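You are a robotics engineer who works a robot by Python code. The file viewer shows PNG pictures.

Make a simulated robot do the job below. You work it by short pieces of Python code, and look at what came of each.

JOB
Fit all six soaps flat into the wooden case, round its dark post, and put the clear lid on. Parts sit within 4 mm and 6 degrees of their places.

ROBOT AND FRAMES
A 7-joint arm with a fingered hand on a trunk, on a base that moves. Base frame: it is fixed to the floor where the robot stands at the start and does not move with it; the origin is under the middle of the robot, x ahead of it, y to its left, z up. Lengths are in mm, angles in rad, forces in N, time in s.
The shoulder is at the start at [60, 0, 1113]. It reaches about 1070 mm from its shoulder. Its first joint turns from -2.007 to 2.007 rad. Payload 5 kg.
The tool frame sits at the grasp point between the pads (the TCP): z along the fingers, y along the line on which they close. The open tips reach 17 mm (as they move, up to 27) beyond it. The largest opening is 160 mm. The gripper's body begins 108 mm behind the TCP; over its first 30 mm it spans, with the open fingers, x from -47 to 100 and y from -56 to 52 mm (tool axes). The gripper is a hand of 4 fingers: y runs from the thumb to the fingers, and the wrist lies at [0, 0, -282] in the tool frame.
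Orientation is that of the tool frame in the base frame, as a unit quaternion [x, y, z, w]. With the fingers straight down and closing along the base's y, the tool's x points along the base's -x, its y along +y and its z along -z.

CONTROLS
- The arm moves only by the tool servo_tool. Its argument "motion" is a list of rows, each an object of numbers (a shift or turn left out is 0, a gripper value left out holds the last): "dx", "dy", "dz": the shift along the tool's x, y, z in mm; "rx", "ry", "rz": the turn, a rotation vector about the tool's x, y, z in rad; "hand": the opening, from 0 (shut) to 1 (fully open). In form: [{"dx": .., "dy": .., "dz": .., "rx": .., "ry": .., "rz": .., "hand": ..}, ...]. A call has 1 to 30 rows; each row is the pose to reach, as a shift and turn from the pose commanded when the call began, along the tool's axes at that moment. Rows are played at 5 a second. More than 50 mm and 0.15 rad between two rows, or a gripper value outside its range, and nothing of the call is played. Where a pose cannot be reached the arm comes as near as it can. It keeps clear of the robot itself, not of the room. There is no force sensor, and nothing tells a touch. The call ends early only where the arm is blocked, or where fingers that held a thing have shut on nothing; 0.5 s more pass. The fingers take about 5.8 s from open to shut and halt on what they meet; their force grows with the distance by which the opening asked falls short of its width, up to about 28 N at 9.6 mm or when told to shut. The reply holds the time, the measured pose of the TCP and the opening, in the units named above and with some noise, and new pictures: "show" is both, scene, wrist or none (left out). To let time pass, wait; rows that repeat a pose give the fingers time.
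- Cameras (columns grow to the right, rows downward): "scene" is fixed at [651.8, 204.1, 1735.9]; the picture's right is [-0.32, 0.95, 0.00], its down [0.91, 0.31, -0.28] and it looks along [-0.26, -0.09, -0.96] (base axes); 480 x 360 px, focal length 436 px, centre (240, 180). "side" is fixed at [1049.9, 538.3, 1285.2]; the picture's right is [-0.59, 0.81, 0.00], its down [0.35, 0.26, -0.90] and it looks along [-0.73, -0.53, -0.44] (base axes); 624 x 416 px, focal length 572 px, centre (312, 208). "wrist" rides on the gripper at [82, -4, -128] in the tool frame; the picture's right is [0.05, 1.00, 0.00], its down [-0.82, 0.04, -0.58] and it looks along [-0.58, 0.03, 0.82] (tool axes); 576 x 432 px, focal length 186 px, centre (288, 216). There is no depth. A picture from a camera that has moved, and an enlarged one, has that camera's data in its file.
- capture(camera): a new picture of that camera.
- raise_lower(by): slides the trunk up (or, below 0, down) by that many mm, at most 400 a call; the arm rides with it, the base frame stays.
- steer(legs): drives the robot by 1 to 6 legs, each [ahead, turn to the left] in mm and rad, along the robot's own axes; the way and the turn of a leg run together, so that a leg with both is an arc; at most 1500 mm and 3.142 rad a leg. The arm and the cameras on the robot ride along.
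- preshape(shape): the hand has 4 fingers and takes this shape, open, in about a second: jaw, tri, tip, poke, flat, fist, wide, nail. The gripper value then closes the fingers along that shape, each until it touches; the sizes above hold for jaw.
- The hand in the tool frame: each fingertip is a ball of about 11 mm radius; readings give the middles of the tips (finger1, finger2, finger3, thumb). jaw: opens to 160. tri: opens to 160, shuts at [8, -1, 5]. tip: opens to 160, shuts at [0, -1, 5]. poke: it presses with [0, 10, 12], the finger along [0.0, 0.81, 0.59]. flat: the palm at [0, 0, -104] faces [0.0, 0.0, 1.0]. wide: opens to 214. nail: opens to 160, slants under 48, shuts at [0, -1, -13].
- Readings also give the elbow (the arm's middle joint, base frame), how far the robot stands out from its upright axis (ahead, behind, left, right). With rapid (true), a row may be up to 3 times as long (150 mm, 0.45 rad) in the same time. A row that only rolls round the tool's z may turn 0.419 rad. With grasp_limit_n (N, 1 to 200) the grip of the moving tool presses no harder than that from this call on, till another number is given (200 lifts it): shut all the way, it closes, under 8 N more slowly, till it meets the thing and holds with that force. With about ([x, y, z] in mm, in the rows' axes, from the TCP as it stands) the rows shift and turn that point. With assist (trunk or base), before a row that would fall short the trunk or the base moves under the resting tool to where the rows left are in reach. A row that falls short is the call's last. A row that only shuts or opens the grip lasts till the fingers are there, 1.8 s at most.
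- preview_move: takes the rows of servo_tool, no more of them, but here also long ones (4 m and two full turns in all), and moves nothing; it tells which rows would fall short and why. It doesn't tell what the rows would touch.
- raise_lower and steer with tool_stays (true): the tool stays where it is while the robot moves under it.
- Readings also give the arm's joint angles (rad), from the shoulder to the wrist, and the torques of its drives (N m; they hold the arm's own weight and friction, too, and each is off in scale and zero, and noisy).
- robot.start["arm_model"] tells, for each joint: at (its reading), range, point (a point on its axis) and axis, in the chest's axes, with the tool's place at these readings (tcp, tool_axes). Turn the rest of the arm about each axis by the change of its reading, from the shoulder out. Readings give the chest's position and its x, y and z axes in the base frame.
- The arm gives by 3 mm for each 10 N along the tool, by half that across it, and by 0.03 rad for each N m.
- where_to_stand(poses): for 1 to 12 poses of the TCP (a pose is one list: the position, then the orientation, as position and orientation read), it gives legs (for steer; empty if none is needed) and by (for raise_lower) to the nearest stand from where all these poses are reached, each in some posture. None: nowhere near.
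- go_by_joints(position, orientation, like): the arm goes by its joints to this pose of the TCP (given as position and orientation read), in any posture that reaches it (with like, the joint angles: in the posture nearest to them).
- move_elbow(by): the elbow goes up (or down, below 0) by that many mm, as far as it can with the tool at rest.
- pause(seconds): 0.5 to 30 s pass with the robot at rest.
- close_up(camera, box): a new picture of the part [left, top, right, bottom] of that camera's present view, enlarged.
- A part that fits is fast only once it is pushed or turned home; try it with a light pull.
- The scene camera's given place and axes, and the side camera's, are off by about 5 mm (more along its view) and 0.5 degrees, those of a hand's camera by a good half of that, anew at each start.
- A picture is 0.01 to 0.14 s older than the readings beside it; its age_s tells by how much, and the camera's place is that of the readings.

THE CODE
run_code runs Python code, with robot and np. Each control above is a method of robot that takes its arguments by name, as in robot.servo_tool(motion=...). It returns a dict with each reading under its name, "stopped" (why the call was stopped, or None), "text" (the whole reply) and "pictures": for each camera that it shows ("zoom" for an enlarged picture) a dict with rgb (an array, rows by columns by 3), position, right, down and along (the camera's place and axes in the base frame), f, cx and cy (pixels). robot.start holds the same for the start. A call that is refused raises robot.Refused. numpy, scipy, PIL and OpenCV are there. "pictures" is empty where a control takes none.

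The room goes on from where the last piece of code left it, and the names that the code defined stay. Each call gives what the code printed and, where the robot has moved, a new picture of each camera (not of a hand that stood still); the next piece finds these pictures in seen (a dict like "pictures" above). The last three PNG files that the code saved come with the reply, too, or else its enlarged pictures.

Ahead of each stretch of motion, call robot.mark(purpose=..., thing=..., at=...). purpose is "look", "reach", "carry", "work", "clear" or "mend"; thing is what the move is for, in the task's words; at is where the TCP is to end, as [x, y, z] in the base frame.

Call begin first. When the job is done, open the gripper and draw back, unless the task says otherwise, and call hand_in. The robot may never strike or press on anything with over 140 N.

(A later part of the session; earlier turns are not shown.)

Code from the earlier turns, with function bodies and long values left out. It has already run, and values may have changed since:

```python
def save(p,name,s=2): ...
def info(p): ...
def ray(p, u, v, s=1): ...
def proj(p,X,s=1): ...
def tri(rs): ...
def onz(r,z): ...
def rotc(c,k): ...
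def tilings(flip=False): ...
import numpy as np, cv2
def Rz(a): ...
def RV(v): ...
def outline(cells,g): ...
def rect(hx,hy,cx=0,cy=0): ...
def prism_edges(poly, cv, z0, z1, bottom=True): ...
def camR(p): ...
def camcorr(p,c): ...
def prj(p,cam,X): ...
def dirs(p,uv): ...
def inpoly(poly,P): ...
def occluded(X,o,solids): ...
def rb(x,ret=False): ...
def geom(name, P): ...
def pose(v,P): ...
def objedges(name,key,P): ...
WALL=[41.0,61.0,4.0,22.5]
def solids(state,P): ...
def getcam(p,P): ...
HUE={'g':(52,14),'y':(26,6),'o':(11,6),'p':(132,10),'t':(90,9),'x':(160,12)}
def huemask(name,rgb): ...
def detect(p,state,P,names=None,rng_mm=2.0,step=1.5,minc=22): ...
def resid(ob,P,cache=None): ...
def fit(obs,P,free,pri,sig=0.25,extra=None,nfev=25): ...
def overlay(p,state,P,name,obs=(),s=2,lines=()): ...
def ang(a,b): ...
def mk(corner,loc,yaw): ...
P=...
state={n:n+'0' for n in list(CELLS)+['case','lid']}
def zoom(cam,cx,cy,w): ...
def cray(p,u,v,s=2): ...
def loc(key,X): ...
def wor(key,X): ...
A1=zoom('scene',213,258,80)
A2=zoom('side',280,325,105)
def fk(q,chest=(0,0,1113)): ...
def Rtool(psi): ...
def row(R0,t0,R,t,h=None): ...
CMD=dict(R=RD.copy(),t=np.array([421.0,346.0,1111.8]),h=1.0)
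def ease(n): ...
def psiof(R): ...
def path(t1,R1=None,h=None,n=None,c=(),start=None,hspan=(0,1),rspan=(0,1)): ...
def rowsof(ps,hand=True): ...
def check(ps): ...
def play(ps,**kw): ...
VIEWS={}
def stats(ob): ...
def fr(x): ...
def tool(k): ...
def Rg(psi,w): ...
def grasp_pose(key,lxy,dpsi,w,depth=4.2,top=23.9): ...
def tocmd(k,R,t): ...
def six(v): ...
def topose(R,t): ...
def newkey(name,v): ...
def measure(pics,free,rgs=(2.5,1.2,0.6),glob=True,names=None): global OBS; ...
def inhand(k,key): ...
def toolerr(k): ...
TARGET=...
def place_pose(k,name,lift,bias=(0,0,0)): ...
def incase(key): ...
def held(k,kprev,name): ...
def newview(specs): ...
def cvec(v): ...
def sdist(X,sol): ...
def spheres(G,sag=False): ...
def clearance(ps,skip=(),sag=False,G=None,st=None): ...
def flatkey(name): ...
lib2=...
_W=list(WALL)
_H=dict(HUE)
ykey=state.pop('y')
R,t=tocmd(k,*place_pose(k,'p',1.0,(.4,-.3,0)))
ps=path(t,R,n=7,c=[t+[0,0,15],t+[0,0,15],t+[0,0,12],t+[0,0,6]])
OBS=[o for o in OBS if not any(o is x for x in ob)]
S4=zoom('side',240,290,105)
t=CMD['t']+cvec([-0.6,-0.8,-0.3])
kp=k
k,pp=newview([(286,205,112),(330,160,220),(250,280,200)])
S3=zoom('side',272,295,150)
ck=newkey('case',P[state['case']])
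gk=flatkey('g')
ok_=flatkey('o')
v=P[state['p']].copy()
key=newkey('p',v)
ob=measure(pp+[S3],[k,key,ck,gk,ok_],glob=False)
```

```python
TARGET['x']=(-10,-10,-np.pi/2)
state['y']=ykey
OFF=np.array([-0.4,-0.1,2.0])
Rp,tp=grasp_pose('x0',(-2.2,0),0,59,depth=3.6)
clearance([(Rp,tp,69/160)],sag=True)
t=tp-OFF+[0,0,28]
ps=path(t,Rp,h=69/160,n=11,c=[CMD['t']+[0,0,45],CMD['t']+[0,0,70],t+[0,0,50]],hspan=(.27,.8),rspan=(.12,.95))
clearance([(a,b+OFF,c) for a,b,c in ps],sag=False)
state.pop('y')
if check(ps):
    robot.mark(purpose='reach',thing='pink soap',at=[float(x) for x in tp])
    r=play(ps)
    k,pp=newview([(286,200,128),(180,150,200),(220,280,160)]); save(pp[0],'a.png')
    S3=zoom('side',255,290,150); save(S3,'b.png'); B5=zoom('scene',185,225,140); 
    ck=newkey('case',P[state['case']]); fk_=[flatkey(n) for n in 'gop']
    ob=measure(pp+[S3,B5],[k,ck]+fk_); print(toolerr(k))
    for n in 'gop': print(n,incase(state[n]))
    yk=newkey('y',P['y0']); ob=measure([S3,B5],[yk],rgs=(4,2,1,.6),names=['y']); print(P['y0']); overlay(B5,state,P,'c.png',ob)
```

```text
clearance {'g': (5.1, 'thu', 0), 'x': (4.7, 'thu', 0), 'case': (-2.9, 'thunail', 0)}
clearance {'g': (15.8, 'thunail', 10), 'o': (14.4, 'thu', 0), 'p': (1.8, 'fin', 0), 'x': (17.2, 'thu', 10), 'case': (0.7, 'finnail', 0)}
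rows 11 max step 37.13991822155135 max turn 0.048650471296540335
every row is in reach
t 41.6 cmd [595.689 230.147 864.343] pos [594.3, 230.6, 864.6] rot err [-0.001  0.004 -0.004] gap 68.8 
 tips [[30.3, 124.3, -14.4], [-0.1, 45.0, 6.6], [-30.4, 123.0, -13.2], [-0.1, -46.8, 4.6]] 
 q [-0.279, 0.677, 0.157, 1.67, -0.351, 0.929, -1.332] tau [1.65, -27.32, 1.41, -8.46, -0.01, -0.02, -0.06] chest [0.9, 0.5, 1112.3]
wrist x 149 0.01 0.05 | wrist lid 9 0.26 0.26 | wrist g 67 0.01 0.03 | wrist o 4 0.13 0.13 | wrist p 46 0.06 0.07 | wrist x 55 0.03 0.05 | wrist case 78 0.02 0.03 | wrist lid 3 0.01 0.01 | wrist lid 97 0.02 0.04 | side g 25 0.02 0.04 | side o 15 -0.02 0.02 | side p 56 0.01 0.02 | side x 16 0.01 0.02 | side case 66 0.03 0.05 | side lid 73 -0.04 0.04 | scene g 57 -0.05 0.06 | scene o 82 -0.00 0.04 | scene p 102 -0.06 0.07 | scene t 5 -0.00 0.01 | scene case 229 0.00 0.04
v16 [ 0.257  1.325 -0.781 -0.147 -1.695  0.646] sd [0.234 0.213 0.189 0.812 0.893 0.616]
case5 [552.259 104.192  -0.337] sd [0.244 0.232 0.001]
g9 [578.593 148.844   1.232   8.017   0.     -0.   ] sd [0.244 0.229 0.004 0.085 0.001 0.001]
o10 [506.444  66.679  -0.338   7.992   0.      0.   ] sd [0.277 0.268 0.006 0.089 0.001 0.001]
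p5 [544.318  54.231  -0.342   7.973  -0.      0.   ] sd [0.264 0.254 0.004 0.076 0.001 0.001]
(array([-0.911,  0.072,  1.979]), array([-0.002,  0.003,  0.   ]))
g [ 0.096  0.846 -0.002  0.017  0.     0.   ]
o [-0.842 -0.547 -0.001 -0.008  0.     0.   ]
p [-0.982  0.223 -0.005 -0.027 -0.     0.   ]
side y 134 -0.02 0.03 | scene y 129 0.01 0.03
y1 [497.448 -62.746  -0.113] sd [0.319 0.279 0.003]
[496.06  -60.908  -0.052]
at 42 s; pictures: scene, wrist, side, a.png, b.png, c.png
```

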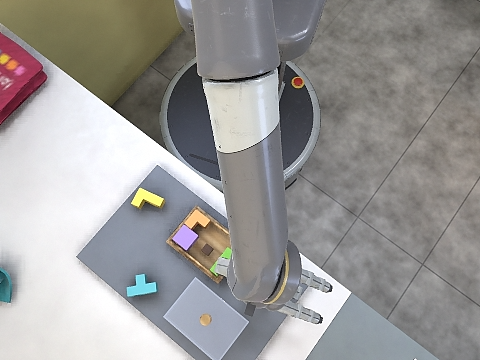

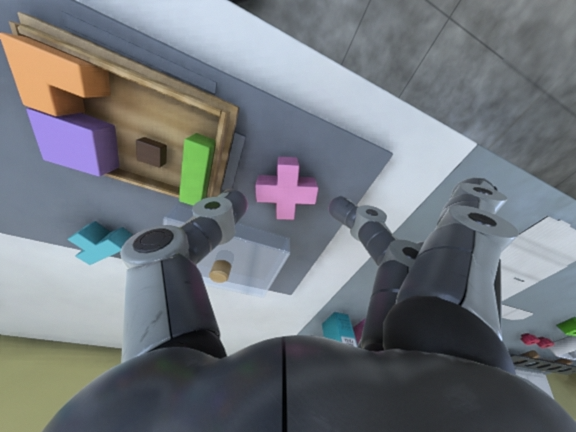

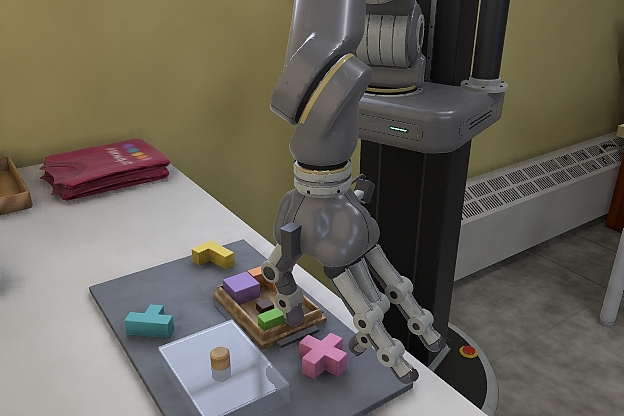

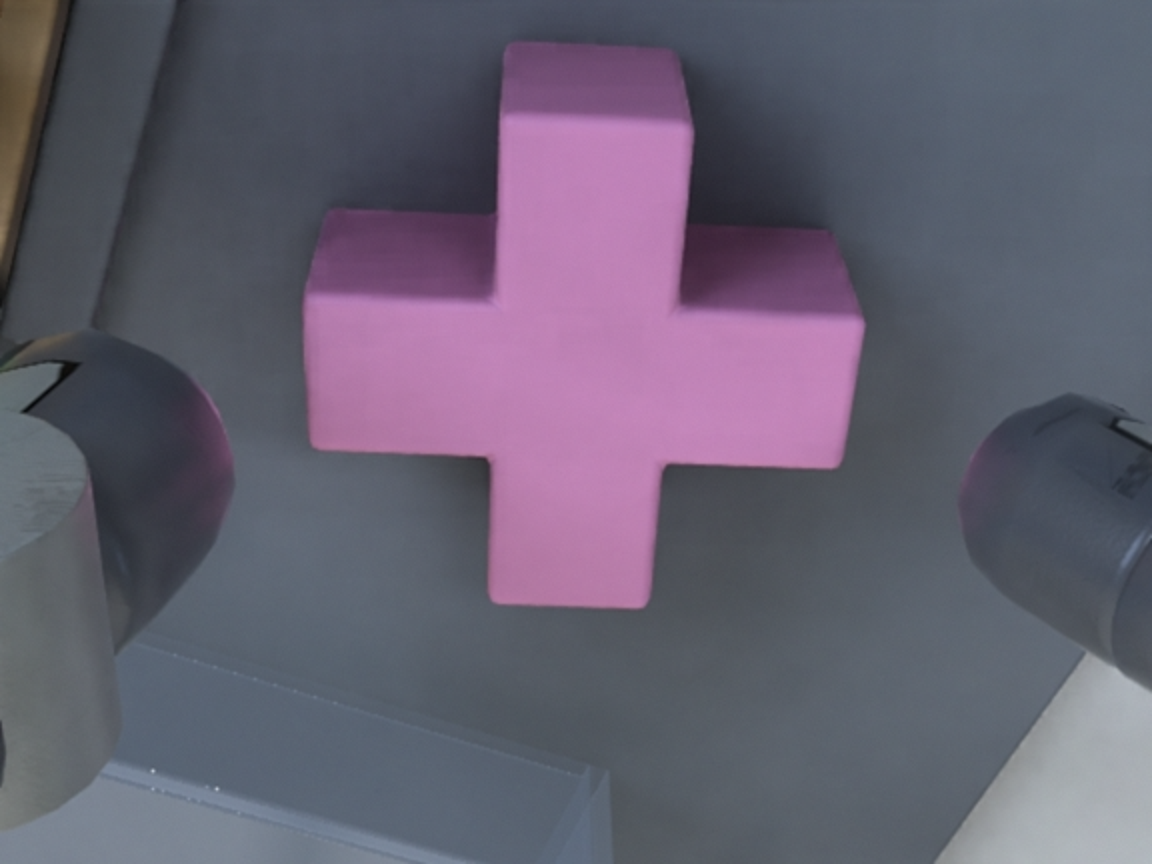

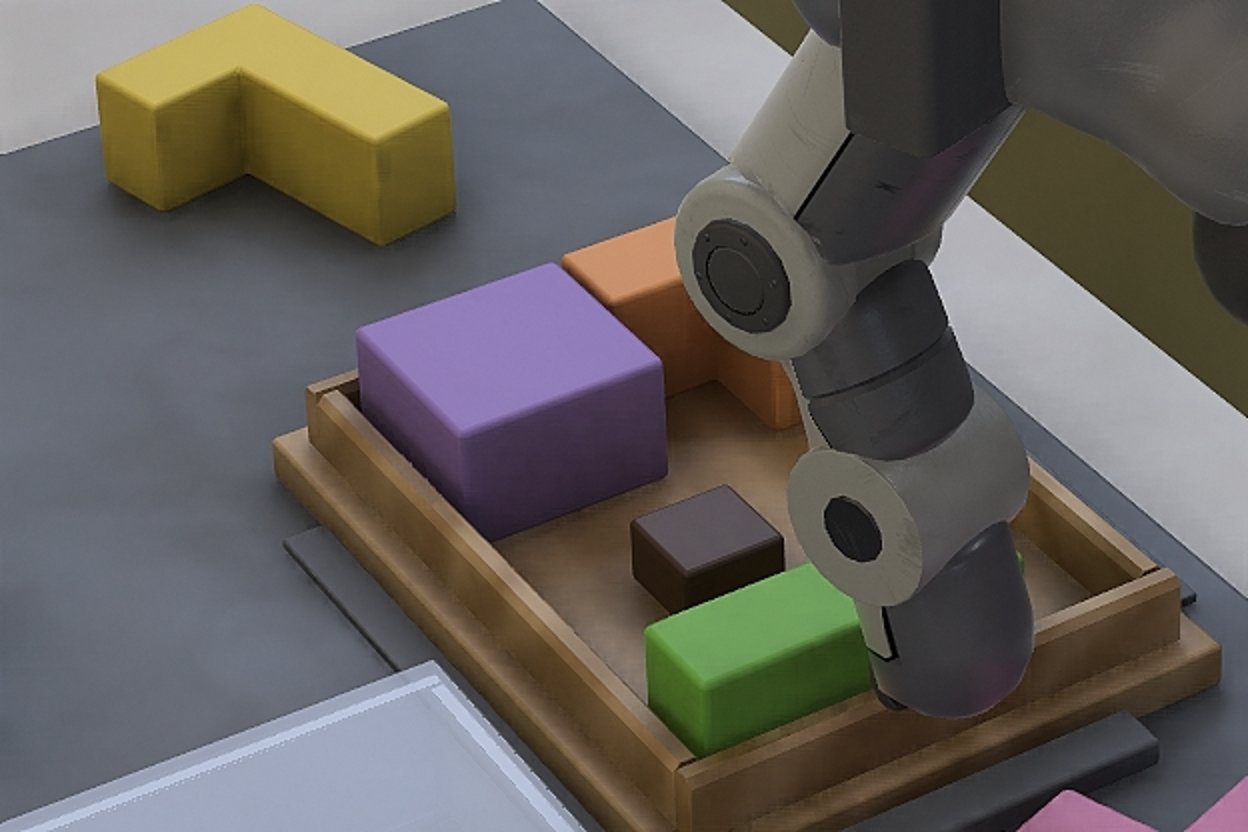

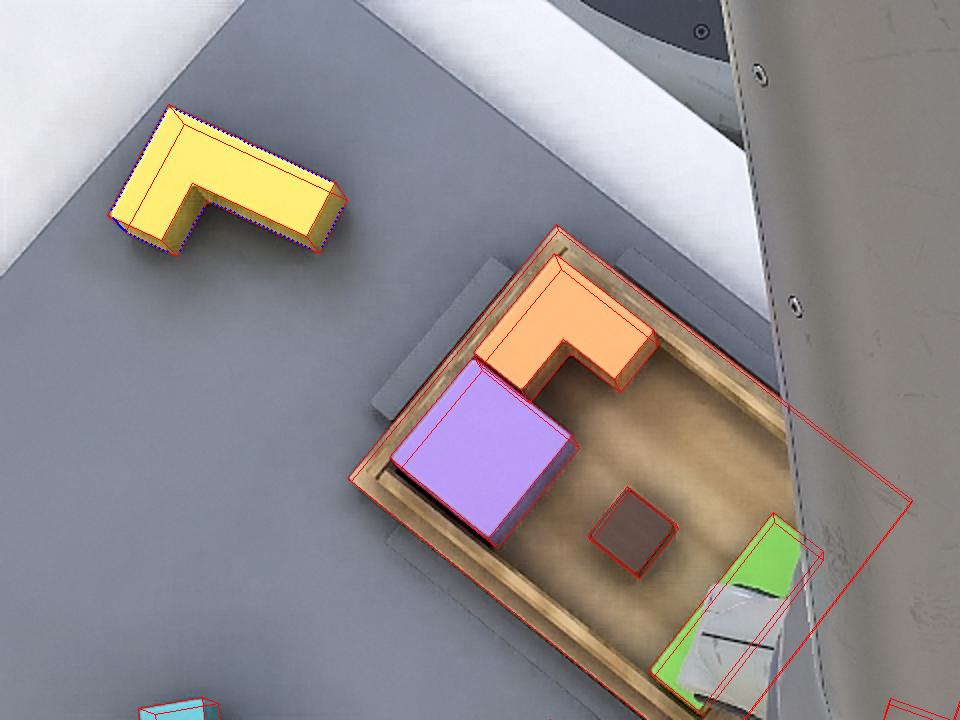

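```python
print('stop',loc('case0',onz(cray(A2,629,693),P['zm'][0])),loc('case0',onz(cray(A2,1085,493),P['zm'][0])),loc('case0',tri([cray(A1,1315,505,3),cray(A2,1085,462)])[0]))
Rp,tp=grasp_pose('x0',(-2.2,0),0,59,depth=3.3)
for G in (69,67,65,64):
    for sh in (0,0.7,1.4):
        print(G,sh,end=' '); clearance([(Rp,tp+Rp@[0,sh,0],G/160)])
# the real nail tips, from earlier side pictures
def intool(k,p,u,v,x=0):
    Ra,ta=tool(k);o,d=cray(p,u,v);o=(o-ta)@Ra;d=d@Ra;return o+d*(x-o[0])/d[0]
def sidepic(key): return [o['p'] for o in OBS if o['key']==key and o['p']['cam']=='side'][0]
p=sidepic('g2'); print('G54 thumb nail',intool('v3',p,243,562),intool('v3',p,158,477,-5),'fin',intool('v3',p,808,326),intool('v3',p,855,283,-5))
p=sidepic('o3'); print('G34 thumb nail',intool('v7',p,338,626),intool('v7',p,251,553,-5))
p=sidepic('p1'); print('G34 thumb nail',intool('v12',p,250,436),'fin',intool('v12',p,758,427),intool('v12',p,823,372))
for G in (54,34): print([(n,c,r) for n,c,r in spheres(G) if 'nail' in n and c[0]>0])
```

```text
stop [29.321 81.061  0.   ] [-30.072  80.773   0.   ] [-29.816  80.914   4.447]
69 0 clearance {'g': (5.2, 'thu', 0), 'x': (4.7, 'thu', 0), 'case': (-2.6, 'thunail', 0)}
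69 0.7 clearance {'g': (5.8, 'thu', 0), 'x': (4.0, 'thu', 0), 'case': (-2.6, 'thunail', 0)}
69 1.4 clearance {'g': (6.3, 'thu', 0), 'x': (3.3, 'thu', 0), 'case': (-2.5, 'thunail', 0)}
67 0 clearance {'g': (5.8, 'thu', 0), 'x': (3.7, 'thu', 0), 'case': (-2.6, 'thunail', 0)}
67 0.7 clearance {'g': (6.3, 'thu', 0), 'x': (3.0, 'thu', 0), 'case': (-2.4, 'thunail', 0)}
67 1.4 clearance {'g': (6.9, 'thu', 0), 'x': (2.3, 'thu', 0), 'case': (-1.7, 'thunail', 0)}
65 0 clearance {'g': (6.3, 'thu', 0), 'x': (2.7, 'thu', 0), 'case': (-2.0, 'thunail', 0)}
65 0.7 clearance {'g': (6.9, 'thu', 0), 'x': (2.0, 'thu', 0), 'case': (-1.3, 'thunail', 0)}
65 1.4 clearance {'g': (7.5, 'thu', 0), 'x': (1.3, 'thu', 0), 'case': (-0.7, 'thunail', 0)}
64 0 clearance {'g': (6.6, 'thu', 0), 'x': (2.2, 'thu', 0), 'case': (-1.5, 'thunail', 0)}
64 0.7 clearance {'g': (7.2, 'thu', 0), 'x': (1.5, 'thu', 0), 'case': (-0.8, 'thunail', 0)}
64 1.4 clearance {'g': (7.8, 'thu', 0), 'x': (0.8, 'thu', 0), 'case': (-0.1, 'thunail', 0)}
G54 thumb nail [  0.    -42.936  23.528] [ -5.    -55.634   2.48 ] fin [ 0.    39.706 22.777] [-5.    43.773 14.998]
G34 thumb nail [  0.    -31.979  23.19 ] [ -5.    -42.017   5.5  ]
G34 thumb nail [  0.    -37.639  23.572] fin [ 0.    26.546 22.764] [ 0.    35.879 14.765]
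[('finnail', array([ 5.   , 43.657, 19.31 ]), 2), ('finnail', array([ 5.   , 45.773, 14.78 ]), 2), ('finnail', array([ 5.   , 48.736,  8.438]), 2), ('thunail', array([  5.   , -47.422,  19.768]), 2), ('thunail', array([  5.   , -50.385,  13.426]), 2), ('thunail', array([  5.   , -53.348,   7.084]), 2)]
[('finnail', array([ 5.   , 32.563, 19.78 ]), 2), ('finnail', array([ 5.   , 35.051, 15.443]), 2), ('finnail', array([ 5.   , 38.534,  9.371]), 2), ('thunail', array([  5.   , -36.103,  20.31 ]), 2), ('thunail', array([  5.   , -39.586,  14.238]), 2), ('thunail', array([  5.   , -43.069,   8.166]), 2)]
at 42 s; pictures: none, as the robot has not moved
```

```python
t=tp+Rp@[0,1.8,0]-np.array([-0.7,0.0,2.0])
ps=path(t,Rp,h=64/160,n=6,c=[t+[0,0,25],t+[0,0,15]],hspan=(0,.34))
r=play(ps+[(Rp,t,50/160)],grasp_limit_n=4)
k,pp=newview([(286,210,112),(180,150,240),(220,280,160)]); save(pp[0],'a.png')
S3=zoom('side',315,345,105); save(S3,'b.png')
key=newkey('x',six(P['x0'])+[0,1.5,0,0,0,0]); ob=measure(pp+[S3],[k,key]); print(toolerr(k)); print(inhand(k,key))
```

```text
t 44.2 cmd [595.911 231.77  836.135] pos [595.5, 232.2, 835.3] rot err [-0.001  0.004 -0.004] gap 55.4 
 tips [[29.7, 114.2, -7.0], [0.0, 38.1, 5.0], [-30.0, 113.2, -6.0], [-0.1, -41.4, 4.3]] 
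 q [-0.283, 0.724, 0.155, 1.672, -0.344, 0.869, -1.306] tau [0.36, -27.09, 0.89, -8.61, -0.11, 0.06, -0.08] chest [0.9, 0.6, 1112.3]
wrist x 127 0.03 0.04 | wrist g 75 -0.01 0.03 | wrist o 7 -0.05 0.06 | wrist p 38 0.04 0.05 | wrist x 63 0.01 0.04 | wrist case 73 0.01 0.02 | wrist lid 5 0.14 0.36 | wrist g 6 0.01 0.01 | wrist x 31 -0.01 0.05 | wrist lid 82 0.00 0.05 | side g 4 0.00 0.00 | side x 123 0.03 0.04 | side case 20 0.00 0.05 | side lid 32 0.08 0.13
v17 [ 0.19   0.236 -0.248 -0.088 -0.604 -0.274] sd [0.227 0.231 0.187 0.835 0.909 0.84 ]
x1 [597.577 231.369  -0.011   0.043   0.004   0.001] sd [0.247 0.233 0.002 0.106 0.004 0.006]
(array([-1.069,  0.068,  2.255]), array([-0.001,  0.003, -0.   ]))
(array([[-1.   , -0.002,  0.002],
       [-0.002,  1.   ,  0.021],
       [-0.002,  0.021, -1.   ]]), array([-2.812, -1.088, 26.345]))
at 44 s; pictures: scene, wrist, side, a.png, b.png
```

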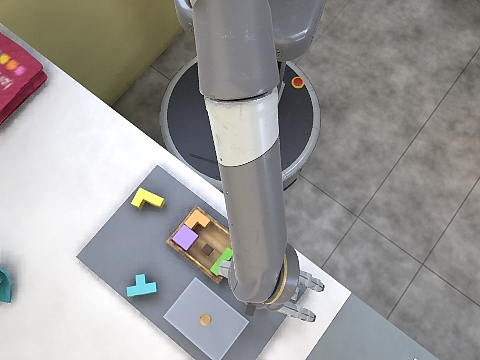

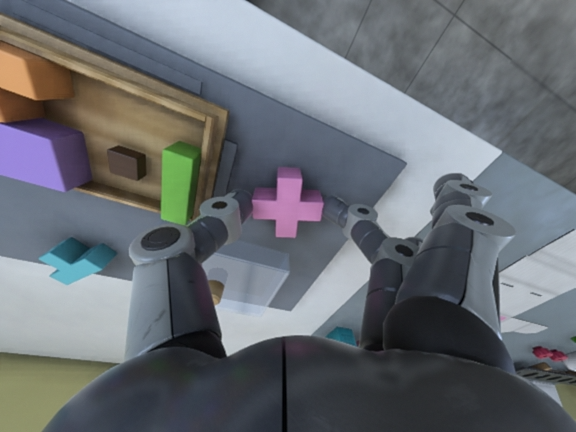

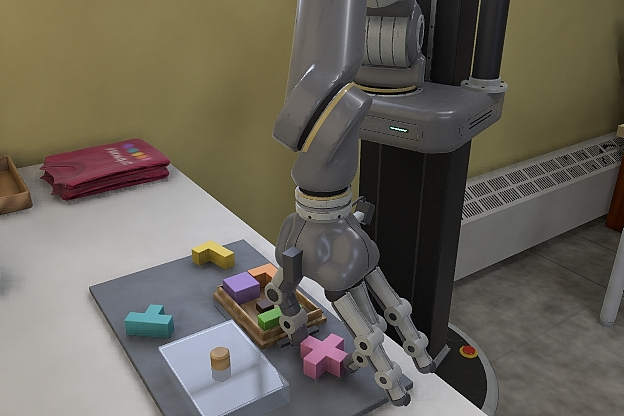

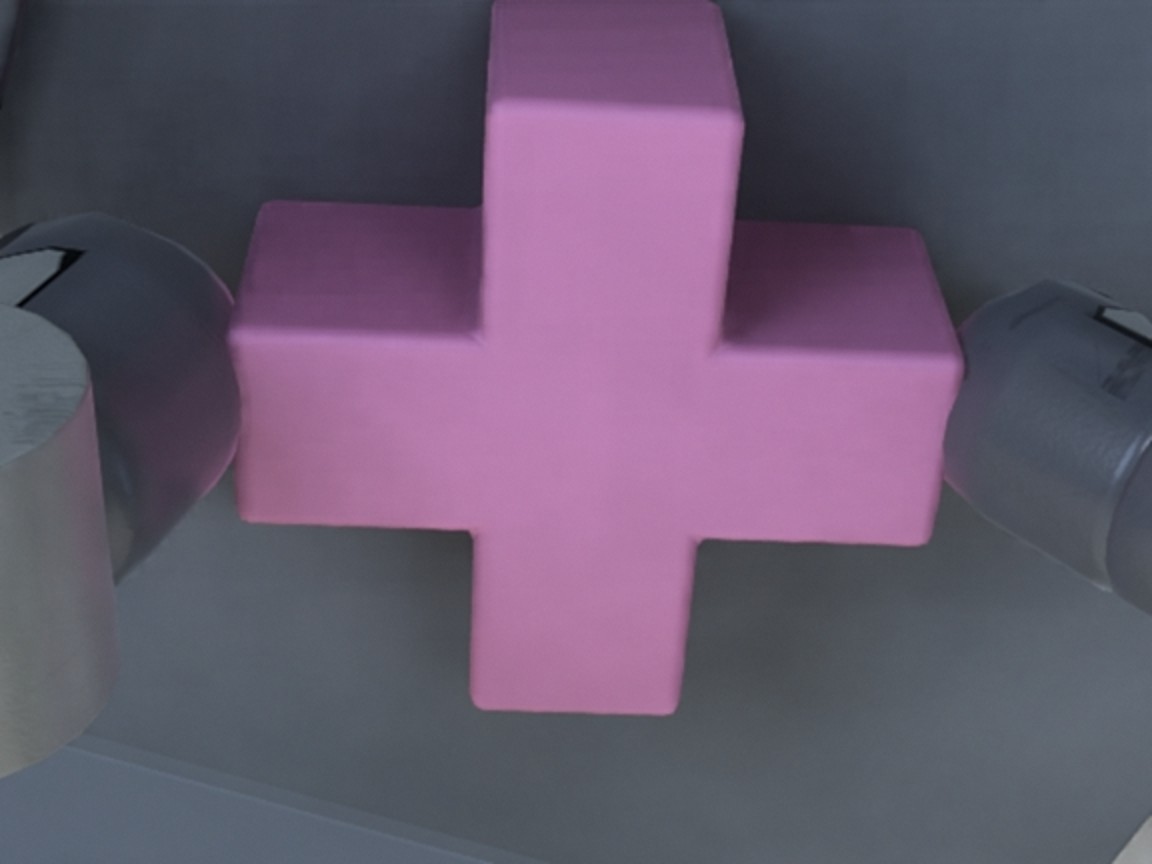

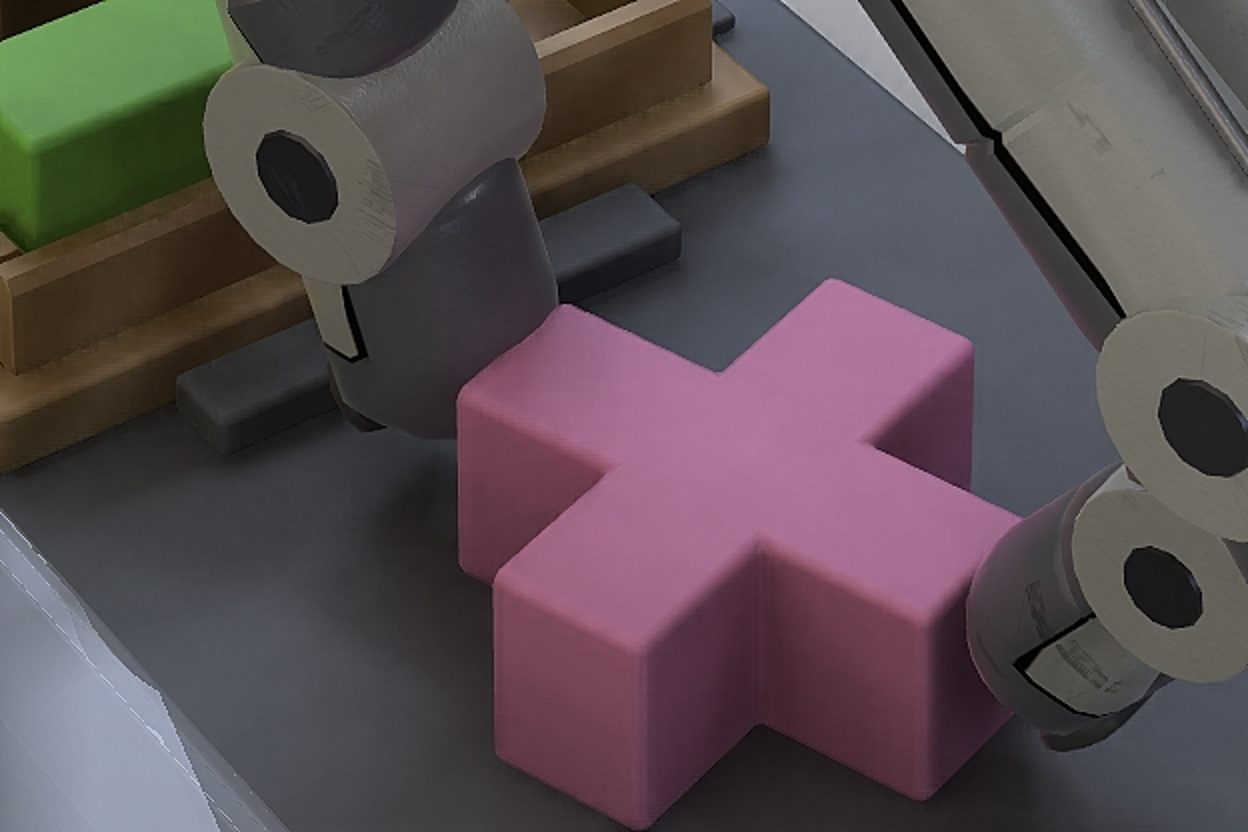

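```python
def piececlear(ps,k,name,off):
    Rh,th=inhand(k,state[name]); poly=geom(name,P)[0][0]
    L=np.concatenate([np.linspace(a,b,12) for a,b in zip(poly,np.roll(poly,-1,0))]);L=np.c_[L,np.zeros(len(L))]@Rh.T+th
    so=solids({n:v for n,v in state.items() if n!=name},P)
    print('piece clearance',[round(float(min(sdist(L@R.T+t+off,s_).min() for s_ in so)),1) for R,t,h in ps])
R,t=tocmd(k,*place_pose(k,'x',28,(-.8,.5,0))); print(t,psiof(R))
ps=path(t,R,n=21,c=[CMD['t']+[0,0,45],CMD['t']+[0,0,90],t+[0,0,45],t+[0,0,35],t+[0,0,22]],rspan=(.05,.89))
clearance([(a,b+OFF,c) for a,b,c in ps],skip=['x'],sag=True,G=55); piececlear(ps,k,'x',OFF)
robot.mark(purpose='carry',thing='pink soap',at=[float(t[0]),float(t[1]),float(t[2]-26)])
if check(ps):
    r=play(ps); kp=k
    k,pp=newview([(286,205,128),(290,170,240),(330,280,200)]); save(pp[0],'a.png')
    S3=zoom('side',272,295,135); save(S3,'b.png')
    key=held(k,kp,'x'); ob=measure(pp+[S3],[k,key]); print(toolerr(k)); print(inhand(k,key)); print('in case',incase(key))
```

```text
[541.388 101.161 872.087] -1.9048113862454679
clearance {'g': (11.7, 'thu', 0), 'o': (17.6, 'thu', 20), 'p': (12.9, 'finnail', 20), 'case': (5.1, 'thunail', 0), 'lid': (18.6, 'spare', 20)}
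piece clearance [23.2, 23.2, 24.2, 28.3, 35.5, 32.8, 30.3, 34.6, 38.9, 40.9, 40.9, 39.1, 36.2, 32.0, 26.9, 21.1, 15.6, 10.8, 7.1, 4.8, 4.0]
rows 21 max step 18.916929599830066 max turn 0.14336291871752618
every row is in reach
t 48.6 cmd [541.388 101.161 872.087] pos [541.3, 102.7, 871.9] rot err [-0.001  0.002  0.003] gap 55.4 
 tips [[30.7, 106.1, -0.8], [0.0, 38.1, 5.0], [-29.7, 106.7, -1.2], [-0.1, -41.4, 4.3]] 
 q [-0.475, 0.497, -0.305, 1.997, 0.016, 0.77, 0.166] tau [1.37, -22.6, -2.68, -7.59, -0.17, -0.16, -0.09] chest [1.0, 0.6, 1112.2]
wrist o 25 0.05 0.09 | wrist p 38 0.05 0.07 | wrist x 146 0.04 0.05 | wrist case 84 -0.01 0.04 | wrist g 76 -0.00 0.04 | wrist o 25 0.04 0.07 | wrist p 39 0.05 0.09 | wrist t 37 0.04 0.24 | wrist x 152 0.05 0.10 | wrist case 181 0.01 0.05 | wrist lid 18 -0.06 0.07 | wrist y 10 0.10 0.12 | wrist o 25 -0.01 0.09 | wrist p 35 0.03 0.07 | wrist t 27 0.01 0.22 | wrist x 65 0.01 0.11 | wrist case 20 -0.05 0.06 | wrist y 142 0.05 0.11 | side g 59 -0.05 0.05 | side o 6 -0.02 0.02 | side p 4 0.03 0.05 | side x 114 0.02 0.05 | side case 41 -0.03 0.05 | side lid 51 0.03 0.04 | side y 8 0.01 0.02
v18 [-0.097  0.306  0.495 -0.603 -0.944  0.533] sd [0.366 0.299 0.24  0.674 0.742 0.539]
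x2 [539.801  98.651  -1.904  35.642  -0.009  -0.   ] sd [0.216 0.218 0.002 0.111 0.004 0.005]
(array([-0.028, -0.17 ,  1.91 ]), array([-0.002,  0.004,  0.003]))
(array([[-1.   , -0.003, -0.004],
       [-0.003,  1.   ,  0.028],
       [ 0.004,  0.028, -1.   ]]), array([-2.604, -1.215, 26.118]))
in case [ 0.015  0.588  0.003 27.642 -0.     0.009]
at 49 s; pictures: scene, wrist, side, a.png, b.png
```

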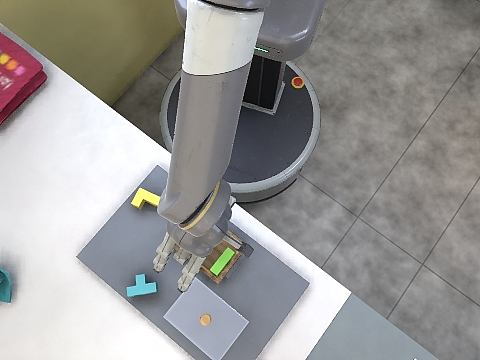

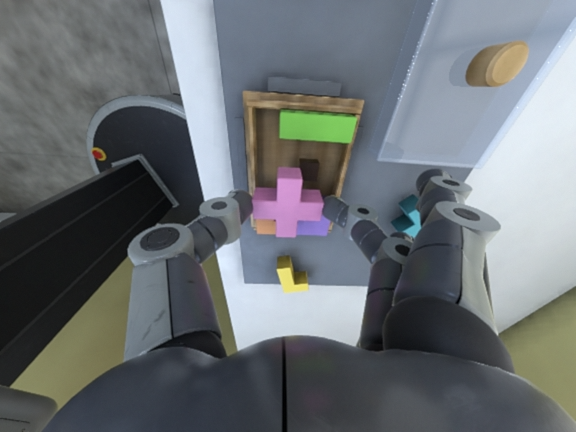

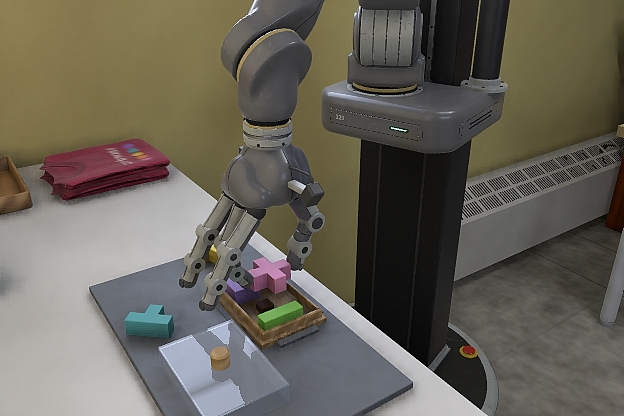

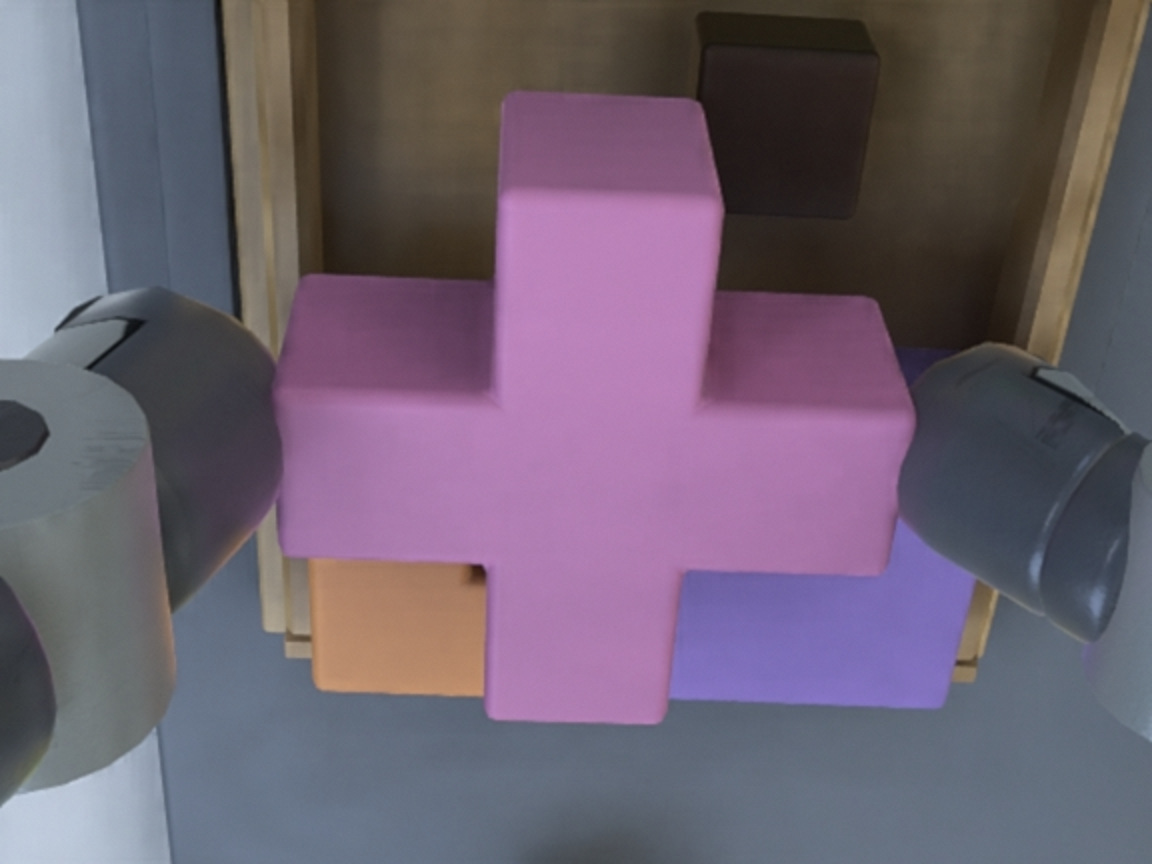

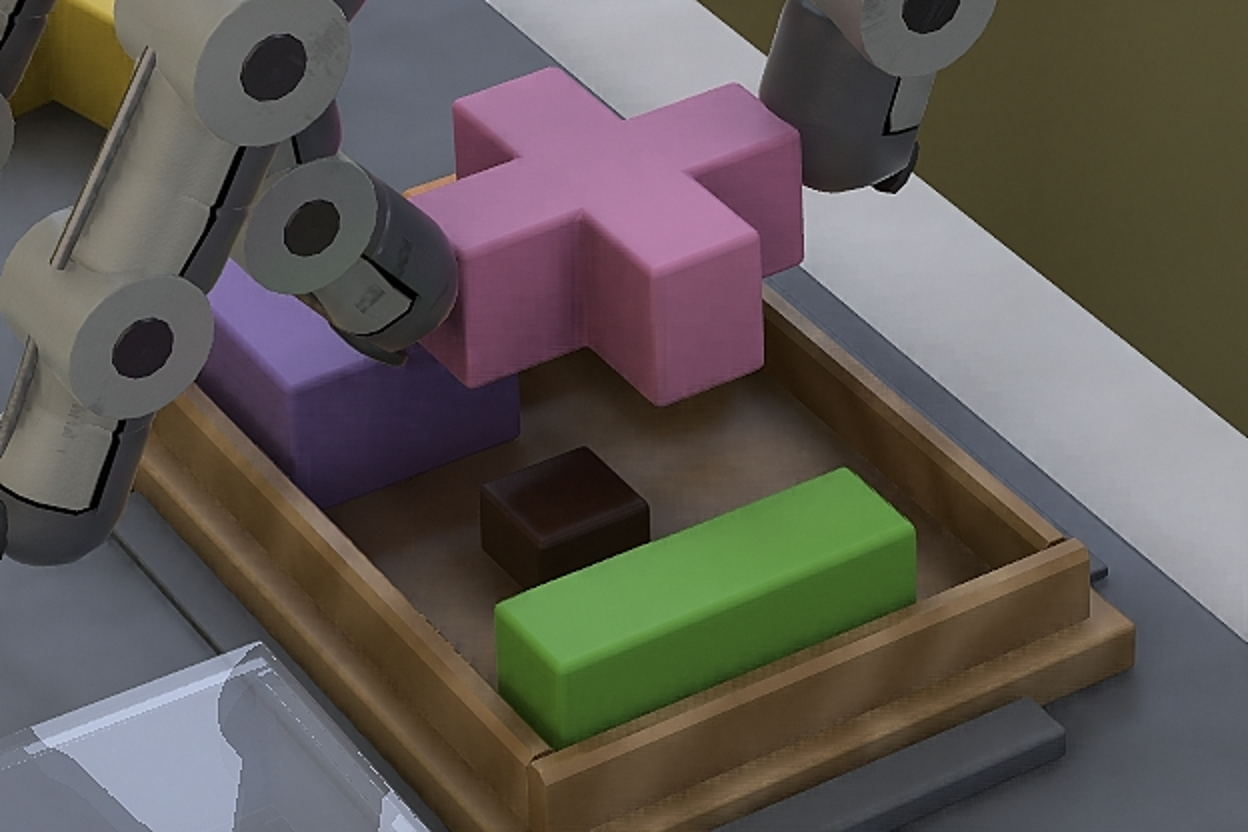

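```python
t=CMD['t']+cvec([-1.1,-0.4,-13.3])
ps=path(t,n=6,c=[t+[0,0,13],t+[0,0,12],t+[0,0,10],t+[0,0,5]])
r=play(ps); kp=k
k,pp=newview([(286,205,128),(290,170,240),(330,280,200)]); save(pp[0],'a.png')
S3=zoom('side',272,295,135); save(S3,'b.png')
key=held(k,kp,'x'); ob=measure(pp+[S3],[k,key]); print(toolerr(k)); print(inhand(k,key)); print('in case',incase(key))
```

```text
t 50.2 cmd [540.217 101.147 858.787] pos [541.6, 101.8, 858.3] rot err [ 0.001 -0.     0.004] gap 55.4 
 tips [[30.7, 106.1, -0.8], [0.0, 38.1, 5.0], [-29.7, 106.7, -1.2], [-0.1, -41.4, 4.3]] 
 q [-0.466, 0.522, -0.295, 2.004, 0.037, 0.733, 0.168] tau [1.14, -22.37, -2.84, -6.87, -0.19, -0.16, 0.02] chest [0.9, 0.5, 1112.2]
wrist o 46 0.00 0.05 | wrist p 42 0.03 0.05 | wrist x 140 0.05 0.07 | wrist case 51 0.05 0.06 | wrist g 76 -0.02 0.03 | wrist o 45 0.01 0.06 | wrist p 42 0.03 0.05 | wrist t 11 -0.03 0.14 | wrist x 145 0.04 0.12 | wrist case 113 -0.01 0.06 | wrist lid 12 0.06 0.06 | wrist o 46 -0.01 0.07 | wrist p 41 0.02 0.04 | wrist t 20 0.14 0.15 | wrist x 62 -0.00 0.08 | wrist case 18 -0.08 0.08 | wrist y 142 0.05 0.11 | side g 59 -0.03 0.05 | side o 23 0.03 0.06 | side p 17 -0.03 0.03 | side x 111 0.01 0.07 | side case 17 -0.09 0.09 | side lid 45 0.05 0.05 | side y 15 -0.01 0.02
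v19 [-0.173  1.399  0.584 -1.307 -1.688  1.023] sd [0.325 0.272 0.225 0.709 0.779 0.58 ]
x3 [538.644  98.612  -1.906  22.093  -0.012   0.001] sd [0.197 0.204 0.002 0.119 0.004 0.005]
(array([ 0.066, -0.156,  2.272]), array([-0.002,  0.002,  0.005]))
(array([[-1.   , -0.006, -0.005],
       [-0.006,  0.999,  0.032],
       [ 0.005,  0.032, -0.999]]), array([-2.687, -1.309, 26.245]))
in case [-1.186 -0.025  0.001 14.093  0.001  0.012]
at 50 s; pictures: scene, wrist, side, a.png, b.png
```

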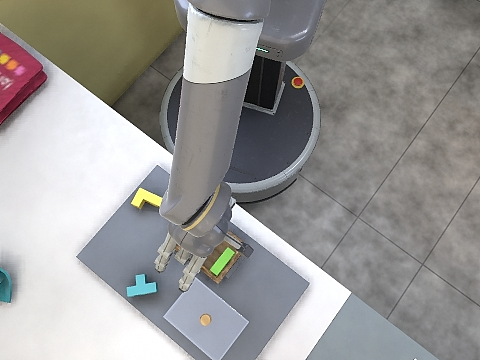

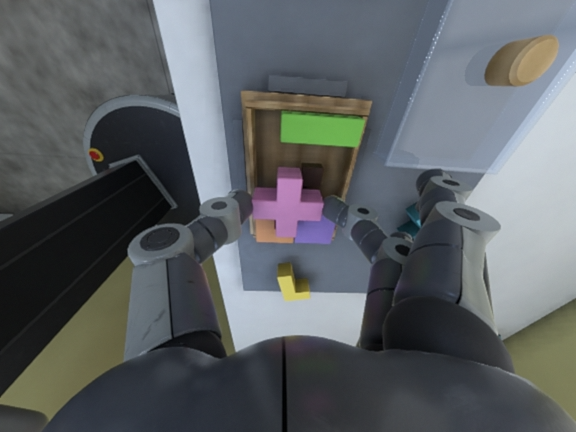

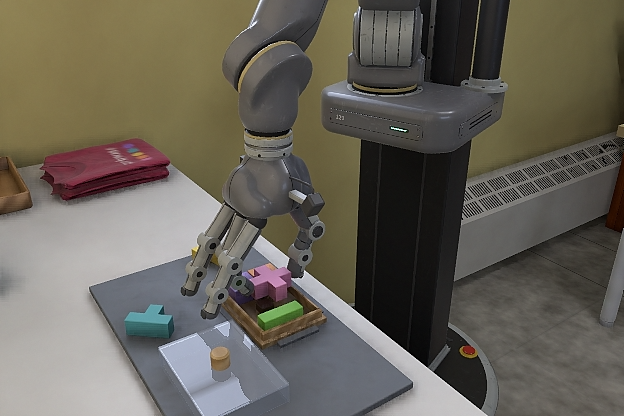

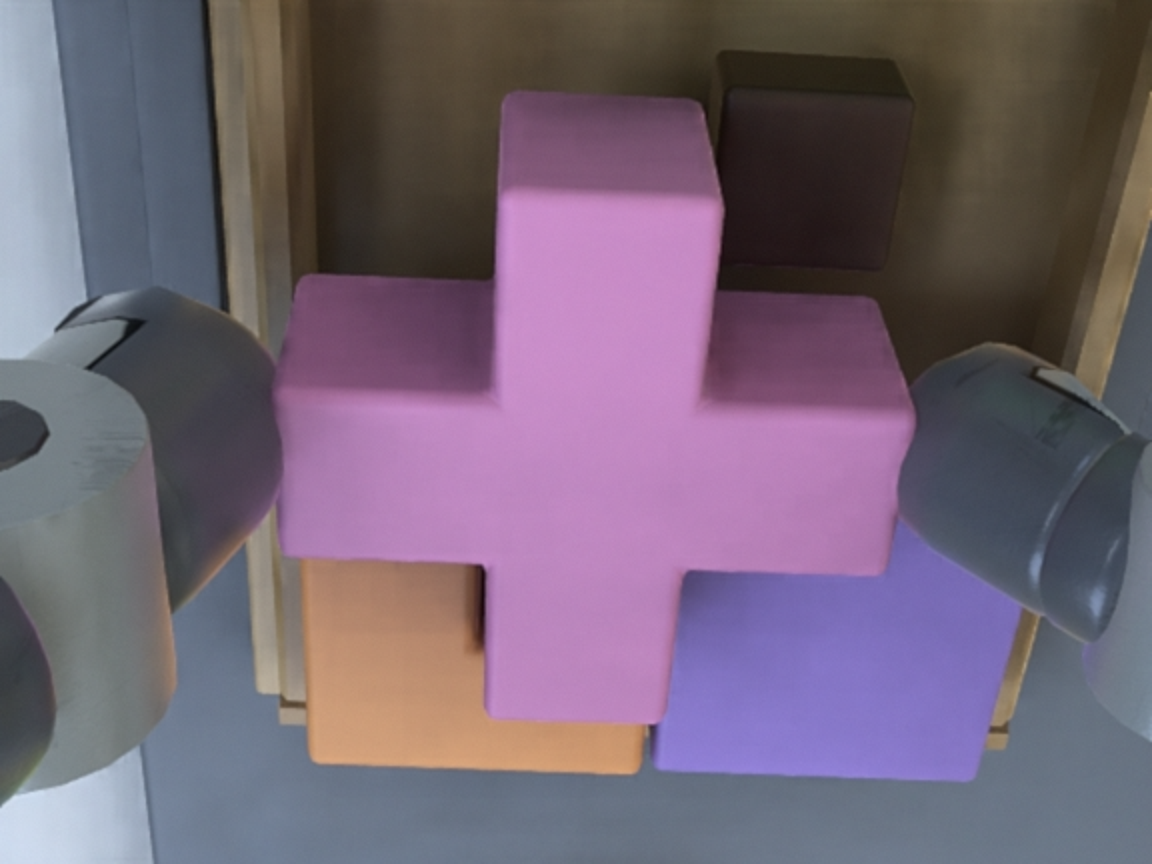

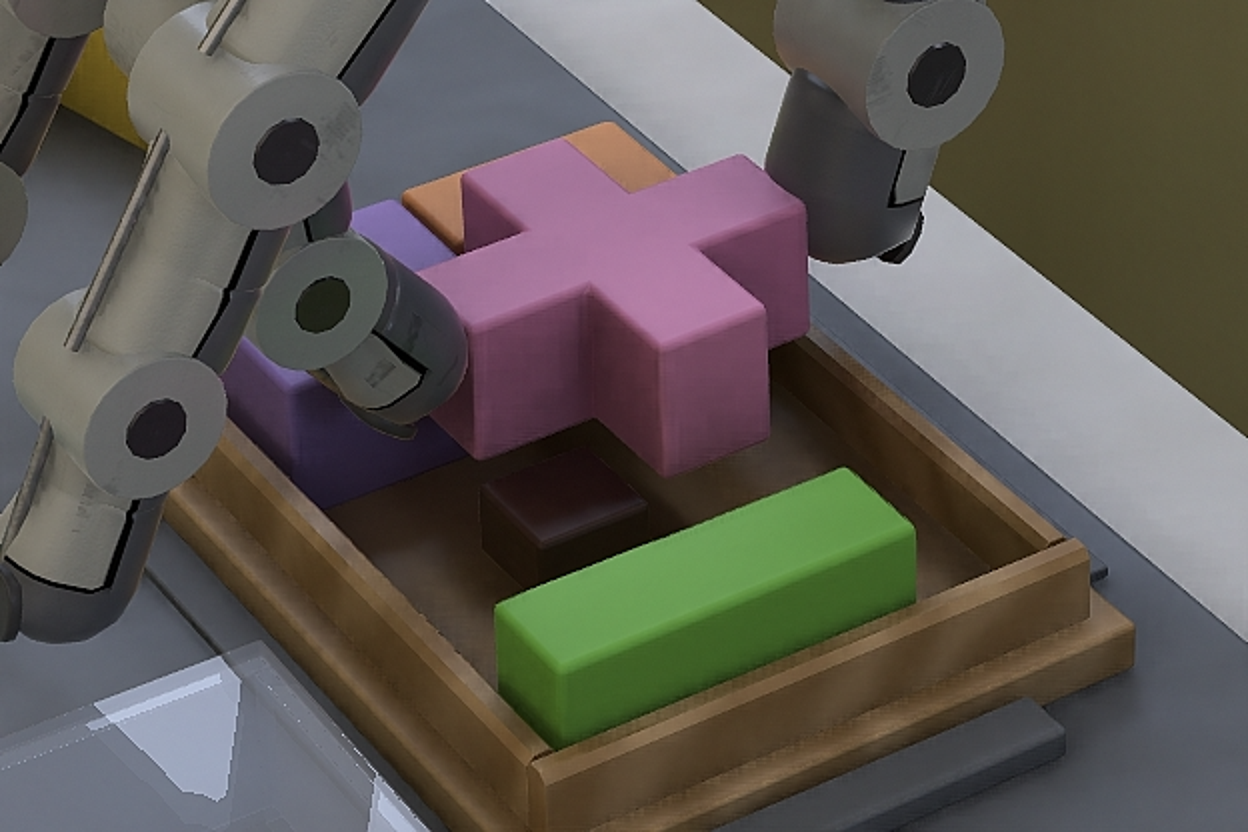

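```python
t=CMD['t']+cvec([0.85,-0.1,-11.9])
ps=path(t,n=6,c=[t+[0,0,12],t+[0,0,11.5],t+[0,0,10],t+[0,0,5]])
r=play(ps); kp=k
k,pp=newview([(286,205,128),(290,170,240),(330,280,200)]); save(pp[0],'a.png')
S3=zoom('side',272,295,135); save(S3,'b.png')
ck=newkey('case',P[state['case']]); fk_=[flatkey(n) for n in 'gop']
key=held(k,kp,'x'); ob=measure(pp+[S3],[k,key,ck]+fk_,glob=False); print(toolerr(k)); print(inhand(k,key))
for n in 'gopx': print(n,incase(state[n]))
```

```text
t 51.7 cmd [540.987 100.772 846.887] pos [540.2, 101.7, 846.1] rot err [ 0.001 -0.     0.004] gap 55.4 
 tips [[30.7, 106.1, -0.8], [0.0, 38.1, 5.0], [-29.7, 106.7, -1.2], [-0.1, -41.4, 4.3]] 
 q [-0.457, 0.545, -0.286, 2.004, 0.054, 0.707, 0.166] tau [1.08, -23.02, -2.63, -7.15, -0.16, -0.21, 0.02] chest [1.0, 0.6, 1112.2]
wrist o 57 -0.04 0.06 | wrist p 32 0.01 0.02 | wrist x 108 0.06 0.09 | wrist case 56 0.03 0.06 | wrist g 76 0.01 0.06 | wrist o 58 -0.02 0.06 | wrist p 48 -0.00 0.06 | wrist x 120 0.04 0.07 | wrist case 124 -0.01 0.04 | wrist lid 8 0.05 0.05 | wrist o 58 -0.06 0.06 | wrist p 49 -0.02 0.02 | wrist t 18 0.05 0.08 | wrist x 64 0.05 0.06 | wrist case 20 -0.02 0.05 | wrist y 142 0.03 0.10 | side g 59 0.04 0.06 | side o 47 0.01 0.05 | side p 26 -0.03 0.03 | side x 76 -0.03 0.09 | side case 34 -0.03 0.04 | side lid 48 0.02 0.05
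v20 [ 0.003 -0.704  0.416 -1.036 -1.852 -0.702] sd [0.267 0.181 0.147 0.843 1.243 0.853]
x4 [539.363  98.579  -1.907  10.38   -0.016   0.001] sd [0.129 0.165 0.002 0.164 0.004 0.006]
case6 [552.593 104.488  -0.337] sd [0.094 0.095 0.001]
g10 [578.964 149.081   1.232   8.054   0.      0.   ] sd [0.128 0.099 0.004 0.086 0.001 0.001]
o11 [506.636  66.928  -0.344   7.998   0.      0.   ] sd [0.108 0.156 0.005 0.09  0.001 0.001]
p6 [545.02   54.013  -0.339   7.972  -0.     -0.   ] sd [0.097 0.156 0.005 0.083 0.001 0.001]
(array([0.126, 0.29 , 2.614]), array([-0.002,  0.003,  0.005]))
(array([[-1.   , -0.007, -0.005],
       [-0.007,  0.999,  0.035],
       [ 0.005,  0.035, -0.999]]), array([-2.813, -1.376, 26.4  ]))
g [ 0.151  0.802 -0.002  0.054 -0.     0.   ]
o [-0.962 -0.638 -0.007 -0.002  0.     0.   ]
p [-0.466 -0.141 -0.002 -0.028 -0.    -0.   ]
x [-0.534  0.051  0.     2.38   0.001  0.016]
at 52 s; pictures: scene, wrist, side, a.png, b.png
```

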